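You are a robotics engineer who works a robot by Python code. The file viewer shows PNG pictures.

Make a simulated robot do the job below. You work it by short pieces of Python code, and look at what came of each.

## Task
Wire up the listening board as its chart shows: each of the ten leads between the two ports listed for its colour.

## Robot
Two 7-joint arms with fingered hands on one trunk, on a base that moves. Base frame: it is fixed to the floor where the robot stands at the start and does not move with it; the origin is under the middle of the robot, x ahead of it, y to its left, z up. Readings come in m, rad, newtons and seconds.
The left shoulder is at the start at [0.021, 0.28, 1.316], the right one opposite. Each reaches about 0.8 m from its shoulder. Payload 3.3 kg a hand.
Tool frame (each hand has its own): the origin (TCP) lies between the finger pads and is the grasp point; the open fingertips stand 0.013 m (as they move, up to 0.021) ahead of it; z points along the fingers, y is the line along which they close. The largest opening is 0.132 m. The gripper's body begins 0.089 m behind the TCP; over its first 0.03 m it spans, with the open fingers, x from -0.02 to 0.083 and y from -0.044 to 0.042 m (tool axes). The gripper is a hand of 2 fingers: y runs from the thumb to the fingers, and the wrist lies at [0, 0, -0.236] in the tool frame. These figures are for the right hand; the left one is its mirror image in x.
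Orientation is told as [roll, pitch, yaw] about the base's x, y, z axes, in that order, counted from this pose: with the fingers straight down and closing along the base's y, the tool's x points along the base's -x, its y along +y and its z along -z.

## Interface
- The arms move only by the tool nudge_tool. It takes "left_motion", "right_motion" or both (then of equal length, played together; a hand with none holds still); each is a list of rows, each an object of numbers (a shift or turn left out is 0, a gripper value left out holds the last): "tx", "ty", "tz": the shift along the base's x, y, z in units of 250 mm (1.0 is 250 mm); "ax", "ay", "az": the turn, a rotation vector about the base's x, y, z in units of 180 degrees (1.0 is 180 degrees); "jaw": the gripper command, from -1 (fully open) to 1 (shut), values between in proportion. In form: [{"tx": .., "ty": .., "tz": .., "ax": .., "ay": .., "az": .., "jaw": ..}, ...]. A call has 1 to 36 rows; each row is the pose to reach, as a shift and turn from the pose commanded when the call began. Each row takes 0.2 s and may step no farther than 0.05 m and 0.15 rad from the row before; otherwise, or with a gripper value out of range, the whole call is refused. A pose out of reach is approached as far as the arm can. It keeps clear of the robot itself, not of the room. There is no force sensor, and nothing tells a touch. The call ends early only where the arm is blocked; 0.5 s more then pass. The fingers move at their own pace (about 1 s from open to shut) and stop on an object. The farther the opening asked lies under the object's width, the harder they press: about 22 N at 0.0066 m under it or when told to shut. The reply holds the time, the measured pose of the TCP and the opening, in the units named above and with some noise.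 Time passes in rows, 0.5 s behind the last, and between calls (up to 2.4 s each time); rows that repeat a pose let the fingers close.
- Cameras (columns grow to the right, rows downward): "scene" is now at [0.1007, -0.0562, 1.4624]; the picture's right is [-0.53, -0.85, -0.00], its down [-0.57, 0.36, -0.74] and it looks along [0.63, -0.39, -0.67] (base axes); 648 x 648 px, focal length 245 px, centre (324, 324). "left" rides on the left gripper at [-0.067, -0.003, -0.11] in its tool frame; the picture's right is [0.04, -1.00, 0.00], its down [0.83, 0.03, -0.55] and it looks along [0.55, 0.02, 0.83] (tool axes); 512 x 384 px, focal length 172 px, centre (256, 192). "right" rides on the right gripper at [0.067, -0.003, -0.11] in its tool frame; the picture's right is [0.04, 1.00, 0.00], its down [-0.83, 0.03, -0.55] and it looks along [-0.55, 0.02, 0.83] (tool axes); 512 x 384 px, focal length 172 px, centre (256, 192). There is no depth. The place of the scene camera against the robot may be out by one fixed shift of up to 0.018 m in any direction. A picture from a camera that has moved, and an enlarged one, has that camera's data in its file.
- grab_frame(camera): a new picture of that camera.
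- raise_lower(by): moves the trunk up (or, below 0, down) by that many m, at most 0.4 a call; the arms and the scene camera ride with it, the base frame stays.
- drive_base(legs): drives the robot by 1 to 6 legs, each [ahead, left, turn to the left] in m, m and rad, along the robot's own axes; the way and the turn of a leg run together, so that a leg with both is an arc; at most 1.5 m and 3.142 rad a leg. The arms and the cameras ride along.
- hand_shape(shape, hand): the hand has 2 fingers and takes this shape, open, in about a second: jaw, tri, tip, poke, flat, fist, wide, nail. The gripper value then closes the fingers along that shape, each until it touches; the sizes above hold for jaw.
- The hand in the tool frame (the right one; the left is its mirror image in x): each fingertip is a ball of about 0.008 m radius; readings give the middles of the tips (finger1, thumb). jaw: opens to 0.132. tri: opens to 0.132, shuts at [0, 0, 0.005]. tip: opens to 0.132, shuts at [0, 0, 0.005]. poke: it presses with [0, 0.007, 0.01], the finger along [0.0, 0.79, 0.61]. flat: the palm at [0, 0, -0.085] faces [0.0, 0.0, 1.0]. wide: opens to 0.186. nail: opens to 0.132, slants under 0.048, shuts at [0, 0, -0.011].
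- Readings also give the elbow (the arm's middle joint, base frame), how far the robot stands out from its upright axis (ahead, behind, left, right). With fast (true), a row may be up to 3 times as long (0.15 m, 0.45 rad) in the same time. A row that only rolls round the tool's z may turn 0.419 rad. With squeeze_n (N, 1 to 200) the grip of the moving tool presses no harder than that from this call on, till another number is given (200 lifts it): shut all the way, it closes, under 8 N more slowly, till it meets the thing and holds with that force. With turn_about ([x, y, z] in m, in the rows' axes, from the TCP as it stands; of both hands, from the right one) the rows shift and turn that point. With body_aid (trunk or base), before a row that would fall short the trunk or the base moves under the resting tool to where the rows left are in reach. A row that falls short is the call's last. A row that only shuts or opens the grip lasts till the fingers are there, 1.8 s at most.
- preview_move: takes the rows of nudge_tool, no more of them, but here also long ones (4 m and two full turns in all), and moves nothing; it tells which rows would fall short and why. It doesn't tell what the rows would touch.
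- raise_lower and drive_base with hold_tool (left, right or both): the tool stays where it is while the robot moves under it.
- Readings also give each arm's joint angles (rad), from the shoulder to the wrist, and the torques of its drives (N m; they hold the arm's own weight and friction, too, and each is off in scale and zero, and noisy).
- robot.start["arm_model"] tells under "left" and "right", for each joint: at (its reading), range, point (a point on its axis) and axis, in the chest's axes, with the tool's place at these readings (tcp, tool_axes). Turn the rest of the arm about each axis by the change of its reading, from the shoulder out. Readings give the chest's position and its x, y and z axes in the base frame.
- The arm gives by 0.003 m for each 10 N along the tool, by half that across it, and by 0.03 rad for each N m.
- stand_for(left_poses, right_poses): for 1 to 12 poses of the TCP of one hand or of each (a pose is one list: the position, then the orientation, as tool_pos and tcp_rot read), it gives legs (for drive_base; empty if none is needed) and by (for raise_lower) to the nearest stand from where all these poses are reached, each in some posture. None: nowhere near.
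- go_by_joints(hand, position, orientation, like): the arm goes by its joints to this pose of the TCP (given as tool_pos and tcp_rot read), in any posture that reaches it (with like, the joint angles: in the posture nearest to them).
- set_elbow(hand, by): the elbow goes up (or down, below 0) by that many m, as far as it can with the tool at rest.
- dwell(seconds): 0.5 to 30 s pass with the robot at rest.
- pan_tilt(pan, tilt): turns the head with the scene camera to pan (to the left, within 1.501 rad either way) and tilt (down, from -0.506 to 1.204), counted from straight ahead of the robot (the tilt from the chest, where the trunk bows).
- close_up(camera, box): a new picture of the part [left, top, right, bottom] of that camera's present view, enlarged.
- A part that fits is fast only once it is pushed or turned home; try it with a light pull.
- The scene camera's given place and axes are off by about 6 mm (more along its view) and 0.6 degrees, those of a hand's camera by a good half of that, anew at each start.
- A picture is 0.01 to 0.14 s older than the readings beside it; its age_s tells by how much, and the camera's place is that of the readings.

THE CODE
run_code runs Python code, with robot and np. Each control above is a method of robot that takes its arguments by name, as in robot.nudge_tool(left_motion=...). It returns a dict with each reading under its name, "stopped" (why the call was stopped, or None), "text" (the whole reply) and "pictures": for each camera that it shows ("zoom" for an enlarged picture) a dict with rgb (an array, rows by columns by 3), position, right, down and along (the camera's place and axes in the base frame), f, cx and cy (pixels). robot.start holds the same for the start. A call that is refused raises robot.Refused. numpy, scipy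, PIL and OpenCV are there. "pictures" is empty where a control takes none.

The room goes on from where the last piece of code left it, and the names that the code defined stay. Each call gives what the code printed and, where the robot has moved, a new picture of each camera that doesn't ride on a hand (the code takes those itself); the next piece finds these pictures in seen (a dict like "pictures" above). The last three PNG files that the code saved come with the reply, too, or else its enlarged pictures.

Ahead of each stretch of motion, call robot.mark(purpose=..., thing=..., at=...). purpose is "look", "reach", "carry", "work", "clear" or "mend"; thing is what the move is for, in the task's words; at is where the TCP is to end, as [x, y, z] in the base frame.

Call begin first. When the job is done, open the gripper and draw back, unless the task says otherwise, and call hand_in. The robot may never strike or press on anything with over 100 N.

Request:
begin()

```text
The code runs in /workdir/runs/start0.
clock: 0.0
left_tool_pos: [0.2824, -0.0247, 1.3669]
left_tcp_rot: [0.002, 0.001, 0.0]
left_finger_gap: 0.132
left_shape: jaw
left_fingertips: [[-0.0002, 0.0739, 0.0049], [0.0, -0.0749, 0.0048]]
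left_joint angles: [2.913, -0.318, -2.231, 1.171, -0.506, 1.578, -1.127]
left_joint torques: [6.84, 8.52, -0.47, -4.48, 0.06, -0.07, -0.13]
left_elbow: [0.0993, 0.1712, 1.5735]
right_tool_pos: [0.2832, -0.2967, 1.296]
right_tcp_rot: [0.003, 0.001, -0.002]
right_finger_gap: 0.1318
right_shape: jaw
right_fingertips: [[-0.0005, 0.0744, 0.0046], [0.0001, -0.0741, 0.0052]]
right_joint angles: [-0.257, 2.559, 0.927, 1.96, -1.461, 1.011, 1.07]
right_joint torques: [6.32, 3.62, 2.91, -3.9, 0.02, -0.08, 0.06]
right_elbow: [0.1057, -0.423, 1.5574]
trunk travel left (down, up): [-0.597, 0.163]
robot x, y, heading: [0.0007, -0.0021, -0.001]
stands out: [0.374, 0.28, 0.344, 0.496]
chest position: [0.005, -0.0024, 1.3151]
chest axes: [[1.0, 0.0, -0.0074], [0.0, 1.0, 0.0017], [0.0074, -0.0017, 1.0]]
head pan, tilt: [-0.559, 0.735]
at 0 s; pictures: scene
```

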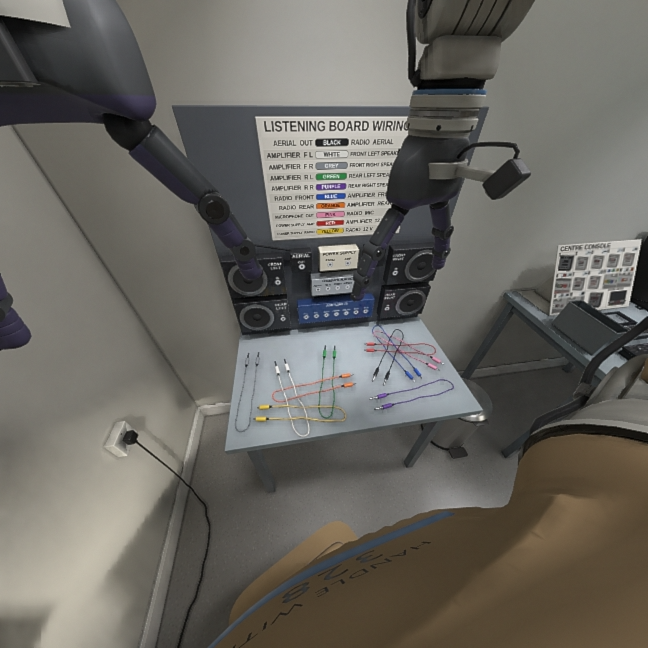

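```python
import json
print(robot.start.keys())
print(robot.start['text'])
print(json.dumps(robot.start['arm_model'],default=lambda x: np.asarray(x).tolist()))
p=robot.start['pictures']['scene']
print({k:v for k,v in p.items() if k!='rgb'})
r=robot.close_up(camera='scene',box=[250,105,430,255])
r=robot.close_up(camera='scene',box=[220,235,440,345])
r=robot.close_up(camera='scene',box=[220,300,490,460])
print(r['text'])
```

```text
dict_keys(['stopped', 'text', 'clock', 'left_tool_pos', 'left_tcp_rot', 'left_finger_gap', 'left_shape', 'left_fingertips', 'left_joint angles', 'left_joint torques', 'left_elbow', 'right_tool_pos', 'right_tcp_rot', 'right_finger_gap', 'right_shape', 'right_fingertips', 'right_joint angles', 'right_joint torques', 'right_elbow', 'trunk travel left (down, up)', 'robot x, y, heading', 'stands out', 'chest position', 'chest axes', 'head pan, tilt', 'pictures', 'arm_model'])
clock: 0.0
left_tool_pos: [0.2824, -0.0247, 1.3669]
left_tcp_rot: [0.002, 0.001, 0.0]
left_finger_gap: 0.132
left_shape: jaw
left_fingertips: [[-0.0002, 0.0739, 0.0049], [0.0, -0.0749, 0.0048]]
left_joint angles: [2.913, -0.318, -2.231, 1.171, -0.506, 1.578, -1.127]
left_joint torques: [6.84, 8.52, -0.47, -4.48, 0.06, -0.07, -0.13]
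left_elbow: [0.0993, 0.1712, 1.5735]
right_tool_pos: [0.2832, -0.2967, 1.296]
right_tcp_rot: [0.003, 0.001, -0.002]
right_finger_gap: 0.1318
right_shape: jaw
right_fingertips: [[-0.0005, 0.0744, 0.0046], [0.0001, -0.0741, 0.0052]]
right_joint angles: [-0.257, 2.559, 0.927, 1.96, -1.461, 1.011, 1.07]
right_joint torques: [6.32, 3.62, 2.91, -3.9, 0.02, -0.08, 0.06]
right_elbow: [0.1057, -0.423, 1.5574]
trunk travel left (down, up): [-0.597, 0.163]
robot x, y, heading: [0.0007, -0.0021, -0.001]
stands out: [0.374, 0.28, 0.344, 0.496]
chest position: [0.005, -0.0024, 1.3151]
chest axes: [[1.0, 0.0, -0.0074], [0.0, 1.0, 0.0017], [0.0074, -0.0017, 1.0]]
head pan, tilt: [-0.559, 0.735]
{"left": {"at": [2.91278, -0.318, -2.23123, 1.17181, -0.50597, 1.5769, -1.12801], "range": [[-1.15192, 2.96706], [-0.40143, 2.56563], [-2.56563, 2.56563], [0.03491, 2.51327], [-1.46608, 1.46608], [-2.00713, 2.00713], [-3.00197, 3.00197]], "point": [[0.017, 0.2164, 0.0006], [0.017, 0.2824, 0.0005], [0.0356, 0.2552, 0.0814], [0.0945, 0.1706, 0.2595], [0.2094, 0.0098, 0.2902], [0.2734, -0.0206, 0.2912], [0.2739, -0.0207, 0.2362]], "axis": [[0.0, -1.0, 0.0017], [-0.9745, 0.0004, 0.2246], [-0.2133, 0.3112, -0.9261], [0.8126, 0.5827, 0.0086], [0.0141, -0.0049, -0.9999], [0.4285, 0.9035, 0.0016], [-0.0085, 0.0023, 1.0]], "slides": [false, false, false, false, false, false, false], "tcp": [0.2754, -0.0211, 0.0549], "tool_axes": [[-1.0, 0.0, -0.0085], [0.0001, 1.0, -0.0023], [0.0085, -0.0023, -1.0]]}, "right": {"at": [-0.25604, 2.559, 0.92607, 1.96018, -1.46014, 1.01124, 1.06971], "range": [[-1.15192, 2.96706], [-0.40143, 2.56563], [-2.56563, 2.56563], [0.03491, 2.51327], [-1.46608, 1.46608], [-2.00713, 2.00713], [-3.00197, 3.00197]], "point": [[0.017, -0.212, 0.0013], [0.017, -0.278, 0.0014], [0.0353, -0.326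, 0.0721], [0.0976, -0.419, 0.2448], [0.2216, -0.2626, 0.2582], [0.2746, -0.2915, 0.2212], [0.2751, -0.2915, 0.1662]], "axis": [[0.0, -1.0, 0.0017], [-0.968, 0.0004, 0.251], [0.2096, -0.5489, 0.8092], [-0.6906, 0.5027, 0.5199], [0.4567, -0.2543, 0.8525], [0.4811, 0.8766, 0.0038], [0.0102, -0.0013, -0.9999]], "slides": [false, false, false, false, false, false, false], "tcp": [0.277, -0.2918, -0.0151], "tool_axes": [[-0.9999, 0.0009, -0.0102], [0.0009, 1.0, -0.0013], [0.0102, -0.0013, -0.9999]]}}
{'position': array([ 0.1007, -0.0562,  1.4624]), 'right': array([-5.303e-01, -8.478e-01, -2.000e-04]), 'down': array([-0.5705,  0.357 , -0.7396]), 'along': array([ 0.6271, -0.3921, -0.673 ]), 'f': 244.7, 'cx': 324.0, 'cy': 324.0, 'age_s': 0.08}
2.40 times; it has an f, cx and cy of its own
at 0 s; pictures: 002_zoom.png, 003_zoom.png, 004_zoom.png
```

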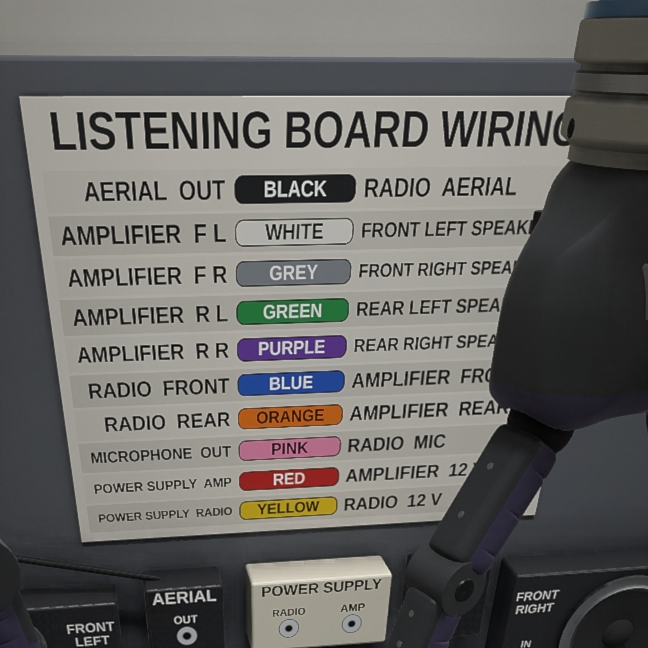

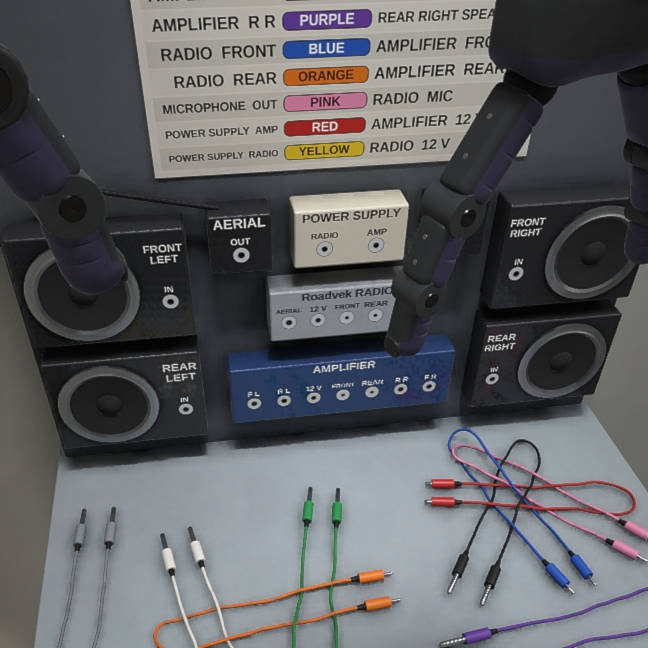

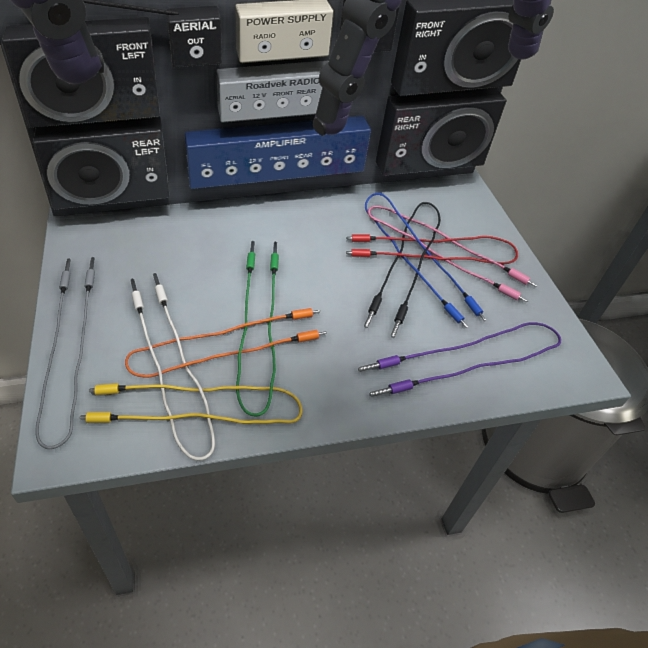

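```python
from PIL import Image
import cv2
def save(p,name):
    Image.fromarray(np.asarray(p['rgb']).astype(np.uint8)).save(name)
S0=robot.start['pictures']['scene']
R0=robot.grab_frame(camera='right')['pictures']['right']
L0=robot.grab_frame(camera='left')['pictures']['left']
for p in (R0,L0): print({k:v for k,v in p.items() if k!='rgb'})
save(R0,'r0.png');save(L0,'l0.png')
import os; print(os.listdir('.'))
```

```text
{'position': array([ 0.2165, -0.2986,  1.4057]), 'right': array([-0.0392,  0.9992,  0.0026]), 'down': array([0.8318, 0.0312, 0.5542]), 'along': array([ 0.5537,  0.0239, -0.8323]), 'f': 171.7, 'cx': 256.0, 'cy': 192.0, 'age_s': 0.073}
{'position': array([ 0.3497, -0.0285,  1.4756]), 'right': array([-0.0406, -0.9992, -0.0012]), 'down': array([-0.8326,  0.0332,  0.5529]), 'along': array([-0.5524,  0.0234, -0.8333]), 'f': 171.7, 'cx': 256.0, 'cy': 192.0, 'age_s': 0.068}
['now.json', '.link', '.new', '.mark', '.shown', 'l0.png', 'printed.txt', 'pics', 'r0.png']
at 0 s; pictures: r0.png, l0.png
```

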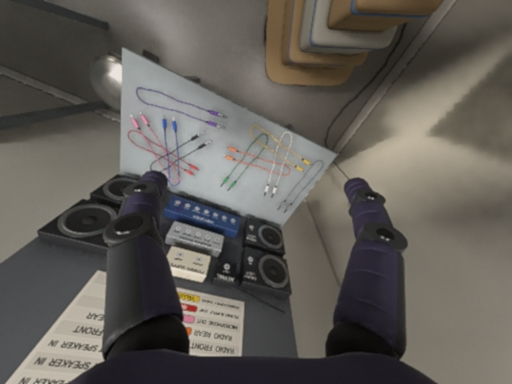

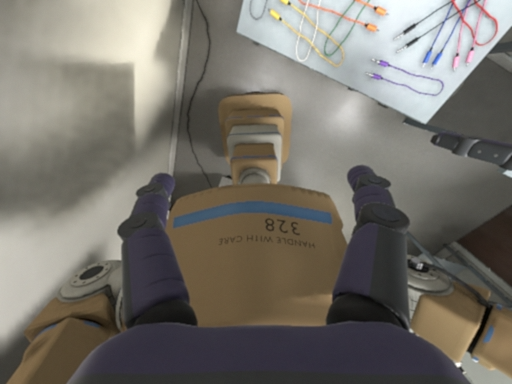

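```python
def cu(cam,box,name=None):
    p=robot.close_up(camera=cam,box=[int(b) for b in box])['pictures']['zoom']
    if name: save(p,name)
    return p
def ray(p,u,v):
    d=np.array(p['along'])+np.array(p['right'])*(u-p['cx'])/p['f']+np.array(p['down'])*(v-p['cy'])/p['f']
    return np.array(p['position'],float),d/np.linalg.norm(d)
def proj(p,X):
    d=np.asarray(X,float)-np.array(p['position'])
    z=d@np.array(p['along'])
    return np.stack([p['cx']+p['f']*(d@np.array(p['right']))/z,p['cy']+p['f']*(d@np.array(p['down']))/z],-1)
def tri(obs):
    A=np.zeros((3,3));b=np.zeros(3);rs=[]
    for p,u,v in obs:
        o,d=ray(p,u,v);M=np.eye(3)-np.outer(d,d);A+=M;b+=M@o;rs.append((o,d))
    X=np.linalg.solve(A,b)
    return X,[float(np.linalg.norm(np.cross(X-o,d))) for o,d in rs]
def onz(p,u,v,z):
    o,d=ray(p,u,v);return o+d*(z-o[2])/d[2]
np.set_printoptions(precision=4,suppress=True,linewidth=160)
Rz0=cu('right',[100,35,350,290],'a.png')
Lz0=cu('left',[230,0,512,140],'b.png')
Sz0=cu('scene',[215,225,490,460],'c.png')
for p in (Rz0,Lz0,Sz0): print(p['rgb'].shape,p['f'],p['cx'],p['cy'])
```

```text
(384, 512, 3) 258.5 302.7 236.4
(384, 512, 3) 311.7 47.2 348.6
(648, 648, 3) 576.6 256.8 280.4
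at 0 s; pictures: a.png, b.png, c.png
```

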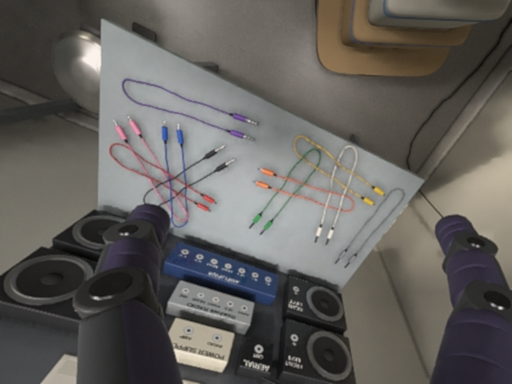

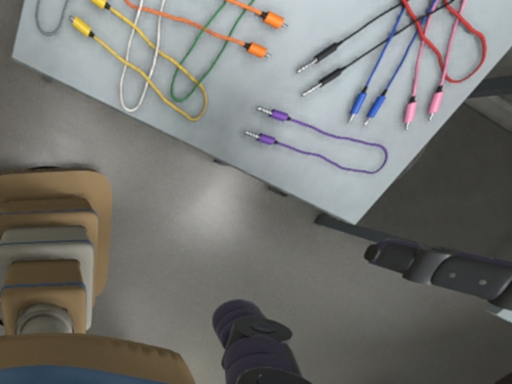

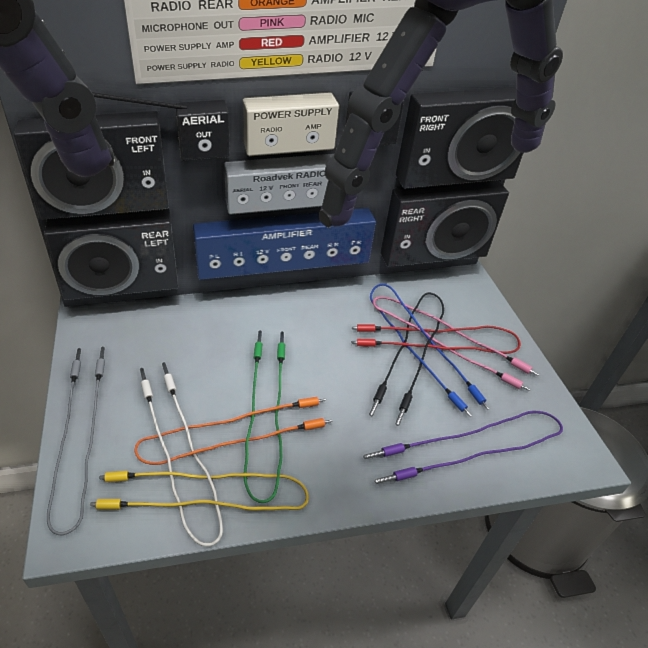

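```python
pts={
'tabFL':[(Sz0,24,579),(Rz0,424,181),(Lz0,12,57)],
'tabFR':[(Sz0,631,483),(Rz0,102,19),(Lz0,355,224)],
'tabBL':[(Sz0,60,306),(Rz0,343,286)],
'yel1':[(Sz0,108,504),(Rz0,378,190),(Lz0,82,27)],
'pur1':[(Sz0,405,473),(Rz0,239,117),(Lz0,266,139)],
'pur2':[(Sz0,394,449),(Rz0,237,134),(Lz0,280,116)],
'or1':[(Sz0,314,424),(Rz0,266,172),(Lz0,257,50)],
'pink1':[(Sz0,511,381),(Rz0,134,128),(Lz0,410,112)],
'aerialout':[(Sz0,205,145),(Rz0,258,349)],
'psradio':[(Sz0,271,140),(Rz0,216,339)],
'psamp':[(Sz0,312,137),(Rz0,189,330)],
'FLin':[(Sz0,148,183),(Rz0,294,338)],
'RLin':[(Sz0,160,268),(Rz0,297,289)],
'ampFL':[(Sz0,215,264),(Rz0,268,279)],
'ampFR':[(Sz0,355,250),(Rz0,184,252)],
}
for k,o in pts.items():
    X,e=tri(o);print(k,X,np.round(e,4))
```

```text
tabFL [0.4671 0.0324 0.7544] [0.0021 0.0062 0.0076]
tabFR [ 0.164  -0.699   0.7389] [0.0071 0.0068 0.01  ]
tabBL [ 0.8209 -0.1393  0.7997] [0.0102 0.0102]
yel1 [ 0.4975 -0.0852  0.7587] [0.0035 0.0077 0.0085]
pur1 [ 0.332  -0.4426  0.749 ] [0.0057 0.0074 0.0085]
pur2 [ 0.3666 -0.4505  0.7567] [0.0052 0.006  0.0094]
or1 [ 0.4618 -0.3855  0.7456] [0.0051 0.0057 0.0079]
pink1 [ 0.3653 -0.6996  0.7404] [0.0078 0.0049 0.0091]
aerialout [ 0.7503 -0.377   1.0625] [0.001 0.001]
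psradio [ 0.721  -0.4672  1.0586] [0.0019 0.0019]
psamp [ 0.6935 -0.5198  1.0592] [0.0004 0.0004]
FLin [ 0.7799 -0.2971  1.0118] [0.0011 0.0011]
RLin [ 0.767  -0.2922  0.8599] [0.0011 0.0011]
ampFL [ 0.7425 -0.3777  0.8472] [0.0011 0.0011]
ampFR [ 0.6656 -0.6106  0.8293] [0.0009 0.0009]
at 0 s; pictures: none, as the robot has not moved
```

```python
A=cu('scene',[228,335,363,445],'a.png')
B=cu('scene',[355,315,463,423],'b.png')
C=cu('scene',[150,380,520,600],'c.png')
for z in (0.1,0.2,0.3):
    print(z,onz(L0,255,93,z),onz(L0,220,105,z),onz(L0,291,105,z))
print('legs',onz(Sz0,456,617,0),onz(S0,271,491,0),onz(S0,408,466,0))
print('bin',onz(Sz0,575,597,0))
print('wall',onz(S0,205,415,0),onz(S0,160,640,0),onz(L0,185,60,0),onz(L0,178,160,0))
```

```text
0.1 [ 0.2636 -0.0165  0.1   ] [0.1989 0.2385 0.1   ] [ 0.1783 -0.272   0.1   ]
0.2 [ 0.2699 -0.0173  0.2   ] [0.2099 0.2191 0.2   ] [ 0.1907 -0.2543  0.2   ]
0.3 [ 0.2761 -0.0182  0.3   ] [0.2208 0.1997 0.3   ] [ 0.2032 -0.2366  0.3   ]
legs [ 0.2474 -0.687   0.    ] [ 0.5385 -0.0125  0.    ] [ 0.2519 -0.6877  0.    ]
bin [ 0.1294 -0.9559  0.    ]
wall [1.1387 0.1798 0.    ] [0.3215 0.5161 0.    ] [0.4723 0.4537 0.    ] [-0.2476  0.7144 -0.    ]
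at 0 s; pictures: a.png, b.png, c.png
```

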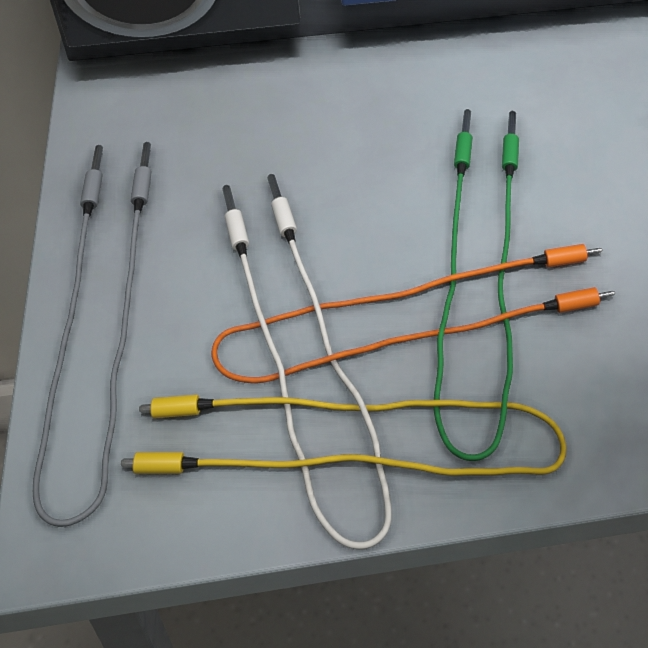

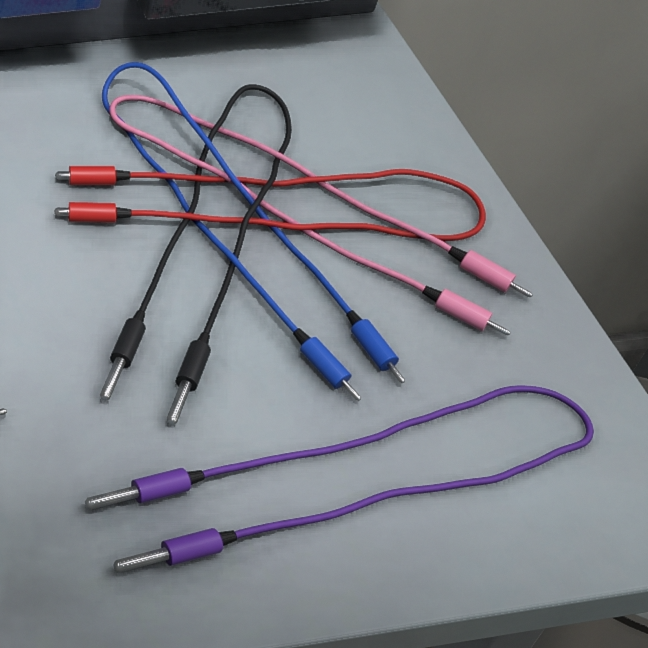

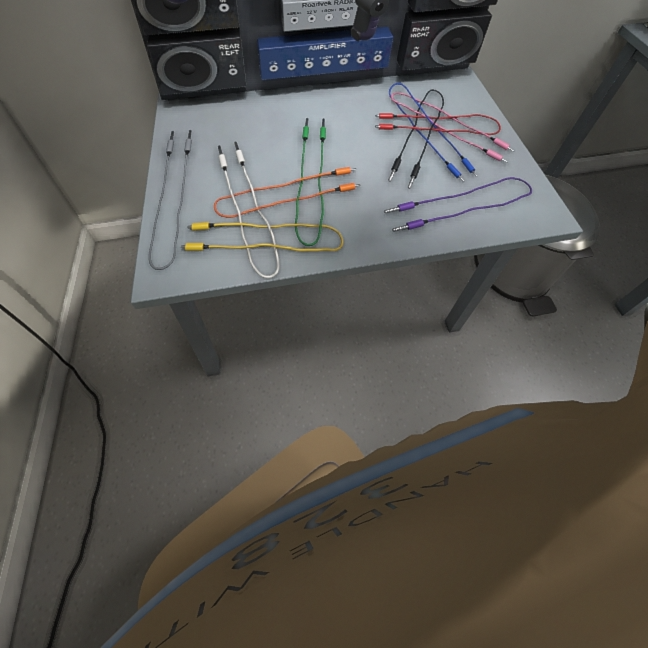

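```python
from scipy.spatial.transform import Rotation as Rot
from scipy.optimize import least_squares
AM=robot.start['arm_model']
R_DEF=np.diag([-1.,1.,-1.])
def rpy2R(rpy): return Rot.from_euler('xyz',rpy).as_matrix()@R_DEF
def R2rpy(R): return Rot.from_matrix(R@R_DEF.T).as_euler('xyz')
def rodr(a,t):
    K=np.array([[0,-a[2],a[1]],[a[2],0,-a[0]],[-a[1],a[0],0]]);return np.eye(3)+np.sin(t)*K+(1-np.cos(t))*K@K
MOD={}
for h in AM:
    m=AM[h];ax=np.array(m['axis'],float);ax/=np.linalg.norm(ax,axis=1)[:,None]
    MOD[h]=dict(at=np.array(m['at']),rng=np.array(m['range']),pt=np.array(m['point']),ax=ax,tcp=np.array(m['tcp']),R=Rot.from_matrix(np.array(m['tool_axes']).T).as_matrix())
def fk(h,q,full=False):
    m=MOD[h];R=np.eye(3);t=np.zeros(3);P=[];Ax=[]
    for i in range(7):
        P.append(R@m['pt'][i]+t);Ax.append(R@m['ax'][i])
        Ri=rodr(m['ax'][i],q[i]-m['at'][i]);t=t+R@(m['pt'][i]-Ri@m['pt'][i]);R=R@Ri
    p=R@m['tcp']+t;Rt=R@m['R']
    return (p,Rt,np.array(P),np.array(Ax)) if full else (p,Rt)
def ik(h,p,R,q0,it=60,mid=0.05,marg=0.03):
    m=MOD[h];q=np.array(q0,float);lo=m['rng'][:,0]+marg;hi=m['rng'][:,1]-marg;c=(lo+hi)/2;w=(hi-lo)/2
    for k in range(it):
        pp,RR,P,Ax=fk(h,q,True)
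        e=np.r_[p-pp,0.3*Rot.from_matrix(R@RR.T).as_rotvec()]
        J=np.vstack([np.cross(Ax,pp-P).T,0.3*Ax.T])
        act=np.ones(7)
        for _ in range(2):
            Ja=J*act
            Ji=Ja.T@np.linalg.inv(Ja@Ja.T+1e-4*np.eye(6))
            g=-mid*((q-c)/w)**3*(k<it-10)*4*act
            dq=Ji@e+(np.eye(7)-Ji@Ja)@g
            blk=((q>=hi-1e-6)&(dq>0))|((q<=lo+1e-6)&(dq<0))
            if not blk.any():break
            act[blk]=0
        s=np.abs(dq).max()
        if s>0.3:dq*=0.3/s
        q=np.clip(q+dq,lo,hi)
    pp,RR=fk(h,q)
    return q,np.linalg.norm(p-pp)+0.3*np.linalg.norm(Rot.from_matrix(R@RR.T).as_rotvec())
def margin(h,q):
    r=MOD[h]['rng'];return np.minimum(q-r[:,0],r[:,1]-q)
def graspR(h,yaw,tilt,flip=False):
    # yaw: direction in which the plug's tip points; hand leans back from it by tilt; camera behind the plug
    d=np.array([np.cos(yaw),np.sin(yaw),0]);z=d*np.sin(tilt)+np.array([0,0,-1.])*np.cos(tilt)
    cam=-d*np.cos(tilt)+np.array([0,0,-1.])*np.sin(tilt)
    x=cam if h=='right' else -cam
    if flip:x=-x
    return np.stack([x,np.cross(z,x),z],1)
for h in MOD:
    p,R=fk(h,robot.start[h+'_joint angles']);print(p,R2rpy(R))
    p,R,P,Ax=fk(h,np.zeros(7),True);print(P,Ax,p,R)
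psi=np.arctan2(-0.303,0.731);print(psi)
nT=np.array([np.cos(psi),np.sin(psi),0]);uT=np.array([-np.sin(psi),np.cos(psi),0]);oT=np.array([0.3155,-0.3333,0])
def toT(X): X=np.asarray(X)-oT;return np.array([X@nT,X@uT,X[2]])
plugpx={'grey':(A,[((92,185),(98,148)),((142,182),(147,145))]),'white':(A,[((235,226),(226,187)),((283,214),(271,176))]),
'green':(A,[((464,149),(468,112)),((511,151),(513,113))]),'orange':(A,[((566,256),(601,251)),((577,300),(612,295))]),
'yellow':(A,[((175,406),(141,410)),((158,463),(123,464))]),'red':(B,[((92,176),(57,177)),((92,213),(56,212))]),
'black':(B,[((129,340),(104,399)),((194,362),(172,423))]),'blue':(B,[((326,362),(357,398)),((375,343),(402,380))]),
'pink':(B,[((463,310),(509,332)),((488,271),(531,295))]),'purple':(B,[((162,486),(87,503)),((193,547),(115,567))])}
PL={}
for k,(p,l) in plugpx.items():
    for i,(c,t) in enumerate(l):
        X=toT(onz(p,*c,0.757));T=toT(onz(p,*t,0.757));d=T-X
        PL[k,i]=(X,np.arctan2(d[1],d[0]));print(k,i,X,round(np.degrees(PL[k,i][1])),round(np.linalg.norm(d),4))
for k in ['aerialout','psradio','psamp','FLin','RLin','ampFL','ampFR']: print(k,toT(tri(pts[k])[0]))
Cz=cu('right',[250,0,450,100],'a.png');Dz=cu('left',[190,80,330,200],'b.png')
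```

```text
[ 0.2752 -0.0212  0.0552] [-0.0025 -0.0081  0.0008]
[[ 0.017   0.2164  0.0006]
 [ 0.017   0.2824  0.0005]
 [ 0.0172  0.2822 -0.0869]
 [ 0.046   0.2817 -0.2906]
 [ 0.0182  0.2814 -0.4887]
 [ 0.0184  0.2814 -0.5596]
 [ 0.0185  0.2812 -0.6146]] [[ 0.     -1.      0.0017]
 [ 1.      0.      0.0023]
 [-0.0023  0.0018  1.    ]
 [-0.     -1.      0.0019]
 [ 1.     -0.      0.0023]
 [-0.     -1.      0.0018]
 [-0.0024  0.0017  1.    ]] [ 0.0189  0.281  -0.7959] [[-0.      1.      0.0024]
 [ 1.      0.     -0.0017]
 [-0.0017  0.0024 -1.    ]]
[ 0.277  -0.2918 -0.0152] [-0.0015 -0.0098 -0.0013]
[[ 0.017  -0.212   0.0013]
 [ 0.017  -0.278   0.0014]
 [ 0.0172 -0.2781 -0.086 ]
 [ 0.046  -0.2784 -0.2898]
 [ 0.0181 -0.2787 -0.4879]
 [ 0.0183 -0.2788 -0.5587]
 [ 0.0185 -0.279  -0.6137]] [[ 0.     -1.      0.0017]
 [-1.     -0.     -0.0023]
 [ 0.0023 -0.0016 -1.    ]
 [ 0.0001 -1.      0.0016]
 [-1.     -0.0001 -0.0023]
 [ 0.0001 -1.      0.0016]
 [ 0.0023 -0.0015 -1.    ]] [ 0.0189 -0.2793 -0.795 ] [[-0.      1.      0.0023]
 [ 1.      0.     -0.0015]
 [-0.0015  0.0023 -1.    ]]
-0.39294413045171483
grey 0 [0.3074 0.3574 0.757 ] -4 0.0374
grey 1 [0.304  0.3198 0.757 ] -4 0.0375
white 0 [0.2502 0.2505 0.757 ] 9 0.0387
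white 1 [0.2554 0.2148 0.757 ] 11 0.0388
green 0 [0.2959 0.0707 0.757 ] -14 0.0396
green 1 [0.2878 0.0346 0.757 ] -14 0.0405
orange 0 [0.1835 0.0149 0.757 ] -90 0.0261
orange 1 [0.146  0.0158 0.757 ] -90 0.0252
yellow 0 [0.111  0.2926 0.757 ] 88 0.0217
yellow 1 [0.0735 0.3026 0.757 ] 82 0.0218
red 0 [ 0.313 -0.114  0.757] 83 0.023
red 1 [ 0.282  -0.1042  0.757 ] 78 0.0229
black 0 [ 0.183  -0.0956  0.757 ] 144 0.0459
black 1 [ 0.1617 -0.1278  0.757 ] 144 0.0459
blue 0 [ 0.1491 -0.2033  0.757 ] -165 0.0271
blue 1 [ 0.157  -0.2373  0.757 ] -172 0.0272
pink 0 [ 0.171 -0.3    0.757] -136 0.0272
pink 1 [ 0.1963 -0.3297  0.757 ] -143 0.0271
purple 0 [ 0.0875 -0.0822  0.757 ] 94 0.0431
purple 1 [ 0.0506 -0.086   0.757 ] 95 0.0438
aerialout [0.4184 0.1261 1.0625]
psradio [0.4258 0.0316 1.0586]
psamp [ 0.4206 -0.0276  1.0592]
FLin [0.4151 0.2113 1.0118]
RLin [0.4014 0.2109 0.8599]
ampFL [0.4114 0.1225 0.8472]
ampFR [ 0.4296 -0.1221  0.8293]
at 0 s; pictures: a.png, b.png
```

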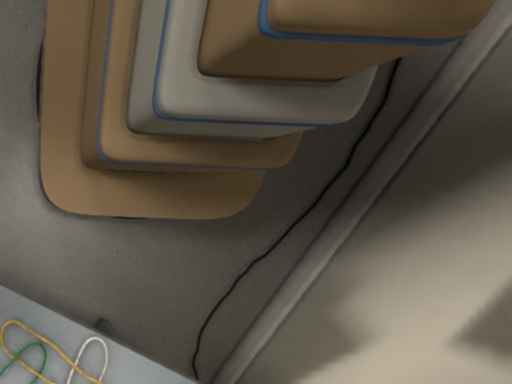

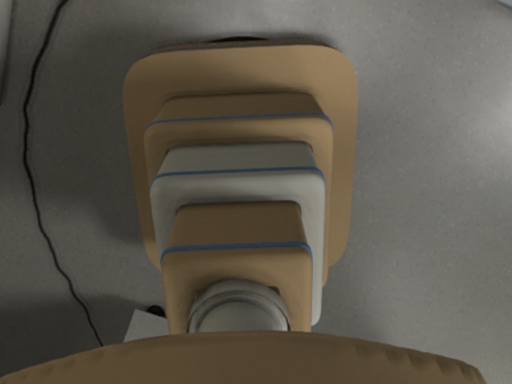

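```python
for a,b in [((160,118),(152,122)),((160,118),(330,120))]: pass
print(tri([(Cz,105,160),(Dz,330,120)]),tri([(Cz,160,115),(Dz,322,172)]),tri([(Cz,268,32),(Dz,308,248)]),tri([(Cz,55,208),(Dz,345,55)]))
PORT={'aerial':(0.42,0.126,1.06),'psradio':(0.42,0.03,1.06),'psamp':(0.42,-0.03,1.06),'mic':(0.42,-0.126,1.06),'FL':(0.41,0.21,1.01),'FR':(0.41,-0.21,1.01),'RL':(0.41,0.21,0.85),'RR':(0.41,-0.21,0.85)}
for i,k in enumerate(['aFL','aRL','a12','aFRONT','aREAR','aRR','aFR']):PORT[k]=(0.42,0.12-0.04*i,0.84)
for i,k in enumerate(['rAER','r12','rFRONT','rREAR','rMIC']):PORT[k]=(0.42,0.076-0.038*i,0.95)
rng=np.random.default_rng(0)
def sols(h,p,R,n=12):
    out=[]
    for k in range(n):
        r=MOD[h]['rng'];q0=r[:,0]+(r[:,1]-r[:,0])*(0.1+0.8*rng.random(7))
        if k==0:q0=np.array([0.3,0.6,0,1.5,0,0,0])
        q,e=ik(h,p,R,q0,it=50)
        if e<1e-3:out.append(q)
    return out
def best(h,p,R,n=8):
    s=sols(h,p,R,n)
    if not s:return None,-1
    m=[margin(h,q).min() for q in s];i=int(np.argmax(m));return s[i],m[i]
import time
t=time.time()
D,U,H=0.22,0.0,1.2
tilt=np.radians(32)
for h in ('left','right'):
    for k,v in PORT.items():
        q,m=best(h,np.array([v[0]-0.015+D,v[1]-U,v[2]-H]),graspR(h,0,tilt),4);print(h,k,q,round(m,2))
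print(time.time()-t)
```

```text
(array([ 0.1666, -0.1577,  0.5233]), [0.008324149082820155, 0.008324149082820195]) (array([ 0.1317, -0.1256,  0.6991]), [0.008550497010805062, 0.008550497010804967]) (array([ 0.0967, -0.0905,  0.8795]), [0.006715778691910528, 0.006715778691910619]) (array([ 0.2372, -0.2135,  0.2849]), [0.008499265235918783, 0.00849926523591879])
left aerial [ 1.1876 -0.2136 -0.3644  1.0391  0.3647 -1.7089 -1.5161] 0.19
left psradio [ 1.4655 -0.3447 -0.3422  0.5034 -0.5389 -1.4382 -0.5606] 0.06
left psamp None -1
left mic None -1
left FL [ 0.9913 -0.0882 -0.0016  1.2658 -0.5526 -1.7253 -0.9858] 0.28
left FR None -1
left RL [ 0.9979  0.224  -0.6813  0.9695 -0.9117 -1.0047 -0.1645] 0.55
left RR None -1
left aFL [ 1.1218 -0.0189 -0.8858  0.6536 -0.7254 -0.9161 -0.1526] 0.38
left aRL [ 1.0641 -0.159  -0.7179  0.5823 -0.4298 -1.0298 -0.4926] 0.24
left a12 None -1
left aFRONT None -1
left aREAR None -1
left aRR None -1
left aFR None -1
left rAER [ 1.3522 -0.151  -0.7512  0.5547 -0.9809 -1.0553 -0.0012] 0.25
left r12 [ 1.2573 -0.2665 -0.5698  0.5716 -0.5869 -1.2449 -0.41  ] 0.13
left rFRONT None -1
left rREAR None -1
left rMIC None -1
right aerial None -1
right psradio None -1
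right psamp [ 1.463  -0.3308 -0.3375  0.5156 -0.5928 -1.4395 -0.518 ] 0.07
right mic [ 1.1683 -0.195  -0.2417  1.0791 -0.1031 -1.7179 -1.1588] 0.21
right FL None -1
right FR [ 0.9658 -0.0587 -0.2253  1.309   0.2477 -1.7254 -1.5848] 0.28
right RL None -1
right RR [ 0.9974  0.2335 -0.6834  0.9722 -0.9166 -0.9939 -0.1594] 0.55
right aFL None -1
right aRL None -1
right a12 None -1
right aFRONT None -1
right aREAR [ 1.118  -0.3459 -0.5922  0.3128 -0.1049 -0.9568 -0.8108] 0.06
right aRR [ 1.062  -0.1446 -0.7228  0.5981 -0.4545 -1.0275 -0.4688] 0.26
right aFR [ 1.0444 -0.016  -0.7417  0.7271 -0.6271 -1.0194 -0.3315] 0.39
right rAER None -1
right r12 None -1
right rFRONT None -1
right rREAR [ 1.2462 -0.253  -0.5624  0.5986 -0.6055 -1.254  -0.3998] 0.15
right rMIC [ 1.2278 -0.1438 -0.5533  0.7072 -0.843  -1.2538 -0.2274] 0.26
8.47886323928833
at 0 s; pictures: none, as the robot has not moved
```

```python
def Rz(a): return rodr(np.array([0,0,1.]),a)
def evalstand(D,U,th,H,tilt,verbose=False,h='right'):
    Rr=Rz(-th);res=[]
    tasks=[(k,np.array([v[0]-0.015,v[1],v[2]]),0.) for k,v in PORT.items() if k in('aerial','mic','FL','FR','RL','RR','aFL','aFR','aFRONT','psamp')]+[(k,X,y) for k,(X,y) in PL.items() if k[1]==0]
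    for k,X,y in tasks:
        p=Rr@(X-np.array([-D,U,H]));R=graspR(h,y-th,tilt)
        bq,bm=None,-1
        for j7 in (-1.5,1.5):
            q,e=ik(h,p,R,np.array([0.6,0.4,-0.3,1.3,0,-0.8,j7]),it=35)
            m=min(margin(h,q).min(),q[3]-0.3) if e<1e-3 else -e*10
            if m>bm:bq,bm=q,m
        res.append(bm)
        if verbose:print(k,np.round(bq,2),round(bm,2))
    return np.array(res)
t=time.time()
for D,U,th in [(0.25,0.187,0.39),(0.25,0.28,0.39),(0.25,0.28,0.6),(0.25,0.187,0.6),(0.28,0.2,0.8)]:
    for H in (1.15,1.25,1.315):
        r=evalstand(D,U,th,H,np.radians(30));print(D,U,th,H,np.round(r,1))
print(time.time()-t)
```

```text
0.25 0.187 0.39 1.15 [ 0.1  0.   0.   0.1  0.   0.4  0.3  0.4  0.4  0.4 -0.1  0.4  0.3 -1.   0.1  0.3  0.2  0.1  0.3  0.3]
0.25 0.187 0.39 1.25 [ 0.1  0.1  0.1  0.3  0.2  0.4  0.6  0.6  0.7  0.8 -0.7  0.6  0.7  0.   0.5  0.2  0.5  0.1  0.2  0.7]
0.25 0.187 0.39 1.315 [ 0.3  0.2  0.2  0.4  0.3  0.2  0.7  0.5  0.8  0.8 -0.9  0.5  0.8  0.3  0.6 -0.2  0.2  0.3  0.3  0.7]
0.25 0.28 0.39 1.15 [ 0.   0.   0.   0.1  0.   0.4  0.5  0.4  0.4  0.4  0.4  0.4  0.4 -0.9  0.4  0.3  0.2 -0.3  0.2  0.1]
0.25 0.28 0.39 1.25 [ 0.1  0.1  0.1  0.2  0.2  0.6  0.6  0.7  0.7  0.7  0.3  0.8  0.7  0.1  0.5 -0.2  0.1  0.1  0.3  0.5]
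0.25 0.28 0.39 1.315 [ 0.2  0.2  0.2  0.4  0.5  0.6  0.3  0.7  0.8  0.6 -0.2  0.8  1.   0.3  0.7 -0.6 -0.1 -0.  -0.2  0.7]
0.25 0.28 0.6 1.15 [ 0.  -0.7  0.4  0.  -0.3  0.2  0.3  0.3  0.3  0.3  0.3  0.3  0.4 -0.9  0.3  0.6  0.3  0.1  0.2 -0.1]
0.25 0.28 0.6 1.25 [ 0.   0.5 -0.2  0.1  0.1  0.5  0.6  0.6  0.7  0.6  0.7  0.8  0.7  0.1  0.6  0.1  0.5  0.1  0.4  0.1]
0.25 0.28 0.6 1.315 [ 0.1  0.5  0.1  0.2  0.3  0.7  0.7  0.7  0.9  0.9  0.4  0.9  1.   0.3  0.8 -0.3  0.2  0.4  0.   0.3]
0.25 0.187 0.6 1.15 [ 0.   0.  -0.7  0.   0.5  0.3  0.2  0.3  0.3  0.5  0.4  0.3  0.3 -1.   0.   0.6  0.1  0.   0.3  0.1]
0.25 0.187 0.6 1.25 [ 0.   0.   0.5  0.1  0.   0.6  0.6  0.6  0.6  0.7  0.1  0.7  0.6 -0.1  0.5  0.5  0.3  0.1  0.2  0.2]
0.25 0.187 0.6 1.315 [ 0.1  0.1  0.5  0.3  0.2  0.7  1.   0.7  0.8  0.9 -0.4  0.8  0.9  0.2  0.8  0.2  0.5  0.2  0.5  0.4]
0.28 0.2 0.8 1.15 [ 0.   0.3  0.3  0.  -0.6  0.2  0.2  0.2  0.5  0.2  0.4  0.3  0.3 -1.   0.3  0.2  0.   0.3  0.  -0.2]
0.28 0.2 0.8 1.25 [ 0.   0.5 -0.4  0.   0.1  0.5  0.4  0.6  0.7  0.5  0.6  0.7  0.7 -0.   0.6  0.4  0.6  0.1  0.3  0.1]
0.28 0.2 0.8 1.315 [ 0.1  0.1  0.1  0.2  0.2  0.7  0.6  0.7  0.9  0.7  0.1  0.9  0.9  0.2  0.8 -0.1  0.5  0.3  0.4  0.2]
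15.877379417419434
at 0 s; pictures: none, as the robot has not moved
```

```python
t=time.time()
for D,U,th in [(0.22,0.2,0.39),(0.22,0.24,0.5),(0.25,0.24,0.55),(0.22,0.2,0.6),(0.20,0.22,0.39)]:
    for H in (1.315,1.36):
        r=evalstand(D,U,th,H,np.radians(32));print(D,U,th,H,np.round(r,1))
evalstand(0.23,0.23,0.55,1.315,np.radians(32),True)
print(time.time()-t)
```

```text
0.22 0.2 0.39 1.315 [ 0.2  0.2  0.2  0.4  0.5  0.6  0.9  0.8  0.8  0.9 -0.6  0.6  0.9  0.2  0.7 -0.   0.3  0.2  0.4  0.8]
0.22 0.2 0.39 1.36 [ 0.3  0.3  0.3  0.5  0.6  0.4  0.8  0.6  0.8  0.8 -0.9  0.4  0.8  0.5  0.6 -0.4 -0.1  0.1 -0.   0.8]
0.22 0.24 0.5 1.315 [ 0.1  0.1  0.2  0.3  0.3  0.7  1.   0.8  0.9  1.  -0.1  0.8  0.9  0.2  0.8 -0.1  0.4  0.2  0.4  0.4]
0.22 0.24 0.5 1.36 [ 0.3  0.3  0.4  0.4  0.4  0.8  0.8  0.9  1.   0.9 -0.4  0.7  1.   0.4  0.8 -0.4 -0.   0.2 -0.   0.7]
0.25 0.24 0.55 1.315 [ 0.2  0.1  0.2  0.3  0.3  0.8  0.8  0.8  0.9  1.  -0.1  0.9  0.9  0.2  0.8 -0.2  0.2  0.3  0.2  0.5]
0.25 0.24 0.55 1.36 [ 0.3  0.3  0.4  0.4  0.4  0.7  0.6  0.8  0.9  0.8 -0.5  0.8  0.9  0.4  0.8 -0.5 -0.2 -0.1 -0.3  0.7]
0.22 0.2 0.6 1.315 [ 0.1  0.1  0.1  0.2  0.2  0.7  0.6  0.7  0.9  1.  -0.2  0.8  0.8  0.2  0.8  0.3  0.6  0.2  0.4  0.3]
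0.22 0.2 0.6 1.36 [ 0.2  0.2  0.2  0.3  0.3  0.8  0.9  1.   1.   1.1 -0.5  0.7  0.9  0.4  0.8 -0.2  0.3  0.4  0.3  0.5]
0.2 0.22 0.39 1.315 [ 0.1  0.1  0.2  0.3  0.7  0.7  1.   0.8  0.8  0.9 -0.7  0.6  0.8  0.2  0.7  0.1  0.4  0.2  0.5  0.7]
0.2 0.22 0.39 1.36 [ 0.3  0.3  0.3  0.4  0.7  0.6  0.8  0.8  1.   0.9 -0.7  0.5  0.9  0.4  0.7 -0.3  0.   0.3  0.1  0.8]
aerial [ 0.5   0.33 -0.03  1.88  0.15 -1.89 -1.21] 0.11
psamp [ 0.47  0.17  0.72  1.97 -0.21 -1.9  -1.6 ] 0.11
mic [-0.42  1.39  0.66  1.76 -1.35 -0.44  0.52] 0.11
FL [ 0.56  0.31 -0.39  1.69  0.32 -1.75 -1.03] 0.25
FR [ 0.63  0.34  1.44  1.65 -0.71 -1.77 -1.87] 0.24
RL [ 0.74  0.52 -0.93  1.22 -0.74 -1.07  0.42] 0.72
RR [-0.24  1.37 -0.45  1.28 -0.31 -0.15  0.24] 0.91
aFL [ 0.6   0.75 -0.87  1.36 -0.69 -0.95  0.37] 0.77
aFRONT [ 0.35  1.03 -0.72  1.48 -0.6  -0.73  0.3 ] 0.87
aFR [ 0.06  1.24 -0.58  1.39 -0.44 -0.42  0.23] 1.02
('grey', 0) [ 0.75 -0.18 -1.04  0.34  0.   -0.9  -0.02] -0.09
('white', 0) [ 0.51  0.43 -1.28  1.37 -0.15 -1.14  0.19] 0.84
('green', 0) [ 0.31  0.76 -1.02  1.51 -0.26 -1.14  0.48] 0.87
('orange', 0) [ 0.06  0.31 -0.27  1.41 -0.37 -1.79  1.13] 0.21
('yellow', 0) [ 0.13  0.46 -0.7   1.55 -0.63 -0.62 -1.15] 0.83
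('red', 0) [ 0.47  0.7   1.47  0.15 -0.   -1.28  2.41] -0.05
('black', 0) [ 0.81  0.94 -2.02  0.69 -0.7   0.91 -2.01] 0.39
('blue', 0) [ 0.06  0.42  0.76  0.94 -0.23 -1.77  1.21] 0.24
('pink', 0) [-0.01  0.65  0.58  0.73 -0.59 -1.44  1.15] 0.43
('purple', 0) [-0.78  0.96  0.02  1.44 -0.72  0.24 -1.63] 0.38
10.127260446548462
at 0 s; pictures: none, as the robot has not moved
```

```python
D,U,th=0.24,0.21,0.5
def fromT(X): return oT+nT*X[0]+uT*X[1]+np.array([0,0,X[2]])
def lookR(h,zdir,camup=True):
    z=np.array(zdir,float);z/=np.linalg.norm(z);up=np.array([0,0,1.]);up=up-z*(up@z);up/=np.linalg.norm(up)
    cam=up if camup else -up
    x=cam if h=='right' else -cam
    return np.stack([x,np.cross(z,x),z],1)
qL=np.array(robot.start['left_joint angles']);qR=np.array(robot.start['right_joint angles'])
for pT,yaw in [((0.2,0.5,1.05),-0.7),((0.15,0.52,1.05),-0.5),((0.1,0.52,1.05),-0.4)]:
    p=Rz(-th)@(np.array(pT)-np.array([-D,U,1.315]));R=lookR('left',[np.cos(yaw-th),np.sin(yaw-th),0.0])
    for q in sols('left',p,R,4):
        P=np.array([fk('left',qL+(q-qL)*s,True)[0] for s in np.linspace(0,1,21)])
        E=np.array([fk('left',qL+(q-qL)*s,True)[2][3] for s in np.linspace(0,1,21)])
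        d=(P[-1]-P[0]);d/=np.linalg.norm(d);dev=np.linalg.norm(np.cross(P-P[0],d),axis=1).max()
        print(pT,p,np.round(q,2),'dev',round(dev,3),'elb',E[-1],'maxu elbow',max(toT(e+[0.005,0,1.315])[1] for e in E).round(3),'tcp',max(toT(e+[0.005,0,1.315])[1] for e in P).round(3))
```

```text
(0.2, 0.5, 1.05) [ 0.5252  0.0436 -0.265 ] [ 0.68  0.31 -0.54  1.01 -0.85  0.46  1.89] dev 0.142 elb [ 0.2131  0.3561 -0.2037] maxu elbow 0.6 tcp 0.43
(0.15, 0.52, 1.05) [ 0.4909  0.0851 -0.265 ] [ 0.3   0.37 -0.3   1.52 -0.72  0.2   1.98] dev 0.152 elb [ 0.1251  0.3798 -0.2533] maxu elbow 0.59 tcp 0.456
(0.15, 0.52, 1.05) [ 0.4909  0.0851 -0.265 ] [ 0.3   0.38 -0.31  1.52 -0.72  0.2   1.99] dev 0.152 elb [ 0.1252  0.3805 -0.253 ] maxu elbow 0.591 tcp 0.456
(0.1, 0.52, 1.05) [ 0.447  0.109 -0.265] [ 0.05  0.41 -0.21  1.79 -0.63  0.1   2.01] dev 0.167 elb [ 0.0591  0.3923 -0.2674] maxu elbow 0.583 tcp 0.461
(0.1, 0.52, 1.05) [ 0.447  0.109 -0.265] [ 0.25  0.74 -0.78  1.82 -0.07  0.17  2.25] dev 0.133 elb [ 0.0945  0.4626 -0.2166] maxu elbow 0.653 tcp 0.461
(0.1, 0.52, 1.05) [ 0.447  0.109 -0.265] [ 0.09  0.53 -0.38  1.81 -0.44  0.14  2.09] dev 0.155 elb [ 0.0668  0.4198 -0.253 ] maxu elbow 0.606 tcp 0.461
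(0.1, 0.52, 1.05) [ 0.447  0.109 -0.265] [ 0.05  0.38 -0.17  1.79 -0.67  0.09  1.99] dev 0.17 elb [ 0.058   0.3854 -0.2702] maxu elbow 0.577 tcp 0.461
at 0 s; pictures: none, as the robot has not moved
```

```python
tgt=fromT((-D,U,0));hd=psi+th
x0,y0,h0=robot.start['robot x, y, heading']
dv=Rz(-(h0+(hd-h0)/2))@(tgt-np.array([x0,y0,0]))
print(tgt,hd,dv)
robot.mark(purpose='reach',thing='leads on the table',at=[0.49,-0.32,1.30])
r=robot.drive_base(legs=[[float(dv[0]),float(dv[1]),float(hd-h0)]]);print(r['text'])
ST=r
def chest(r): return np.array(r['chest position']),Rot.from_matrix(np.array(r['chest axes']).T).as_matrix()
def ikw(h,p,R,q0,r=None,**k):
    c,Rc=chest(r or ST);return ik(h,Rc.T@(np.array(p)-c),Rc.T@R,q0,**k)
pL=fromT((0.18,0.53,1.03));RL=lookR('left',[np.cos(psi-0.6),np.sin(psi-0.6),0])
q,e=ikw('left',pL,RL,[0.5,0.35,-0.4,1.3,-0.75,0.3,1.9]);print(q,e,pL,R2rpy(RL))
```

```text
[ 0.1742 -0.0474  0.    ] 0.10705586954828517 [ 0.1709 -0.0544  0.    ]
clock: 2.5
left_tool_pos: [0.4596, -0.04, 1.3665]
left_tcp_rot: [0.001, 0.002, 0.107]
left_finger_gap: 0.132
left_shape: jaw
left_fingertips: [[-0.0002, 0.0739, 0.0049], [0.0, -0.0749, 0.0048]]
left_joint angles: [2.913, -0.319, -2.232, 1.171, -0.504, 1.58, -1.127]
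left_joint torques: [6.97, 8.85, -0.51, -4.38, 0.06, -0.09, -0.15]
left_elbow: [0.2587, 0.1335, 1.5748]
right_tool_pos: [0.4881, -0.3096, 1.2953]
right_tcp_rot: [0.004, 0.001, 0.105]
right_finger_gap: 0.1318
right_shape: jaw
right_fingertips: [[-0.0005, 0.0744, 0.0046], [0.0001, -0.0741, 0.0052]]
right_joint angles: [-0.255, 2.557, 0.927, 1.962, -1.461, 1.012, 1.07]
right_joint torques: [6.32, 3.31, 2.84, -4.13, 0.02, -0.11, 0.06]
right_elbow: [0.3218, -0.4547, 1.5602]
trunk travel left (down, up): [-0.597, 0.163]
robot x, y, heading: [0.1737, -0.0439, 0.109]
stands out: [0.374, 0.312, 0.344, 0.496]
chest position: [0.1797, -0.047, 1.3162]
chest axes: [[0.9944, 0.1056, -0.0073], [-0.1056, 0.9944, 0.0017], [0.0074, -0.0009, 1.0]]
head pan, tilt: [-0.559, 0.735]
solution.py:74: UserWarning: Gimbal lock detected. Setting third angle to zero since it is not possible to uniquely determine all angles.
[ 0.5267  0.3714 -0.4609  1.1572 -0.7792  0.4196  1.904 ] 2.6524027586250876e-16 [0.6847 0.0874 1.03  ] [-0.9929 -1.5708  0.    ]
at 3 s; pictures: scene
```

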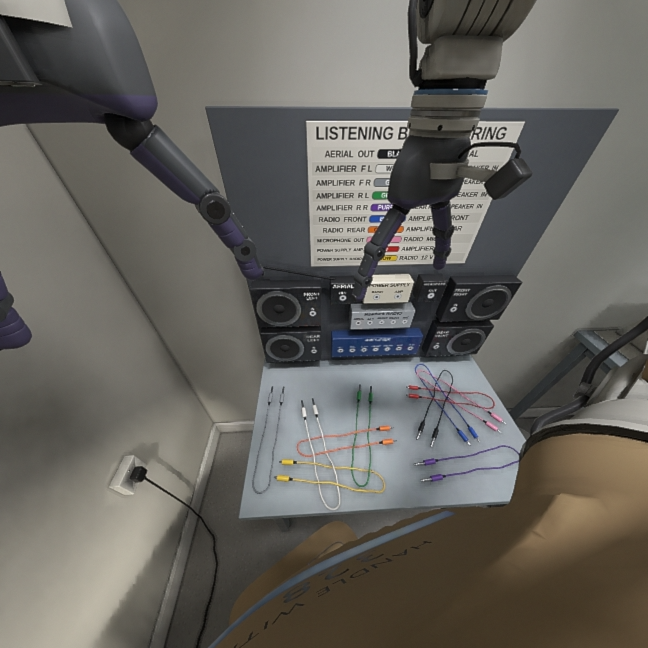

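```python
S1=seen['scene']
S1a=cu('scene',[245,350,415,520]);S1b=cu('scene',[395,350,535,490]);S1c=cu('scene',[300,260,460,370])
R1=robot.grab_frame(camera='right')['pictures']['right'];L1=robot.grab_frame(camera='left')['pictures']['left']
RL=lookR('left',[np.cos(psi-0.6),np.sin(psi-0.6),-0.06])
q,e=ikw('left',pL,RL,q);print(q,e,R2rpy(RL))
robot.mark(purpose='clear',thing='left hand, out of the way of the board',at=pL.tolist())
r=robot.go_by_joints(hand='left',position=pL.tolist(),orientation=R2rpy(RL).tolist(),like=q.tolist());print(r['text']);ST=r
L2=robot.grab_frame(camera='left')['pictures']['left'];save(R1,'a.png');save(L2,'b.png')
```

```text
[ 0.5295  0.389  -0.4597  1.2184 -0.7903  0.3345  1.9495] 2.761535639808306e-16 [-0.     -1.5109 -0.9929]
clock: 7.2
left_tool_pos: [0.6844, 0.0875, 1.0309]
left_tcp_rot: [-0.038, -1.513, -0.955]
left_finger_gap: 0.132
left_shape: jaw
left_fingertips: [[-0.0002, 0.0739, 0.0049], [0.0, -0.0749, 0.0048]]
left_joint angles: [0.51, 0.375, -0.412, 1.244, -0.824, 0.304, 1.939]
left_joint torques: [11.23, 2.78, 3.21, 5.05, 0.63, 0.73, -0.1]
left_elbow: [0.3088, 0.3468, 1.0881]
right_tool_pos: [0.4881, -0.3085, 1.2968]
right_tcp_rot: [0.002, 0.001, 0.105]
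right_finger_gap: 0.1318
right_shape: jaw
right_fingertips: [[-0.0005, 0.0744, 0.0046], [0.0001, -0.0741, 0.0052]]
right_joint angles: [-0.251, 2.555, 0.923, 1.962, -1.464, 1.014, 1.065]
right_joint torques: [6.6, 3.48, 2.65, -3.97, 0.02, -0.07, 0.07]
right_elbow: [0.3203, -0.4527, 1.5572]
trunk travel left (down, up): [-0.597, 0.163]
robot x, y, heading: [0.1736, -0.0438, 0.109]
stands out: [0.6, 0.312, 0.444, 0.495]
chest position: [0.1815, -0.0448, 1.3141]
chest axes: [[0.9944, 0.1056, -0.0081], [-0.1056, 0.9944, 0.0002], [0.0081, 0.0007, 1.0]]
head pan, tilt: [-0.559, 0.735]
at 7 s; pictures: scene, a.png, b.png
```

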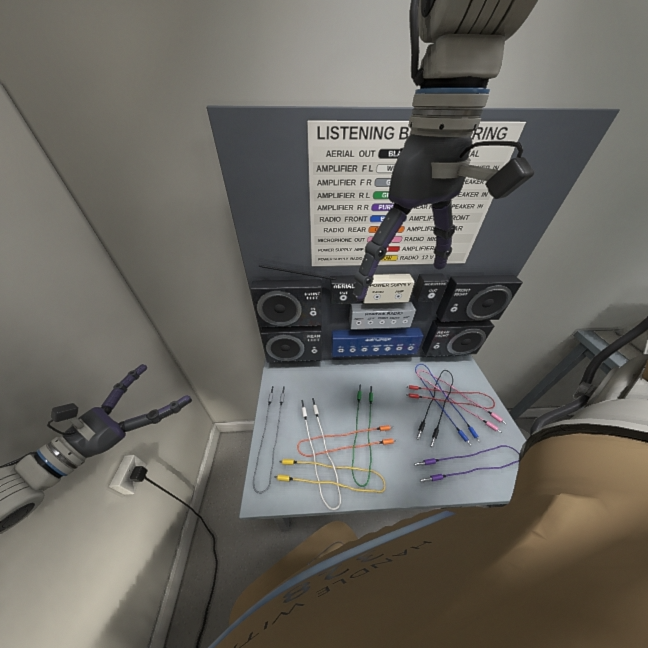

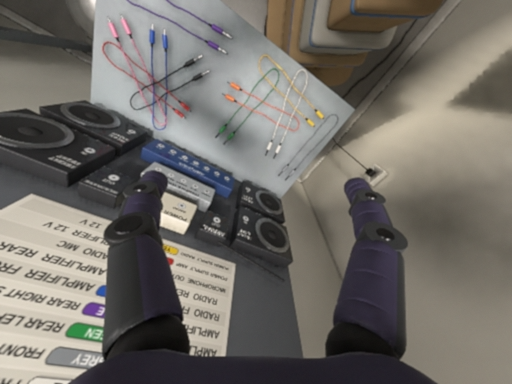

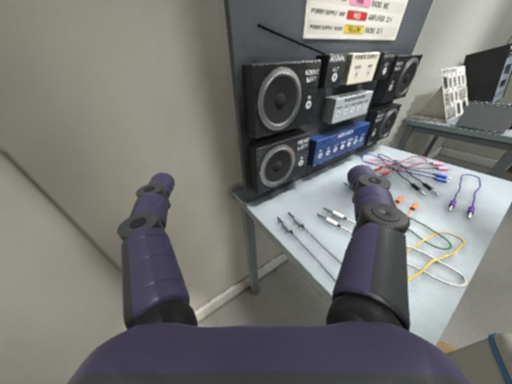

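```python
S2=seen['scene']
P1=cu('scene',[322,262,442,362],'a.png')
P2=cu('left',[290,45,420,175],'b.png')
P3=cu('right',[115,40,200,125],'c.png')
```

```text
at 7 s; pictures: a.png, b.png, c.png
```

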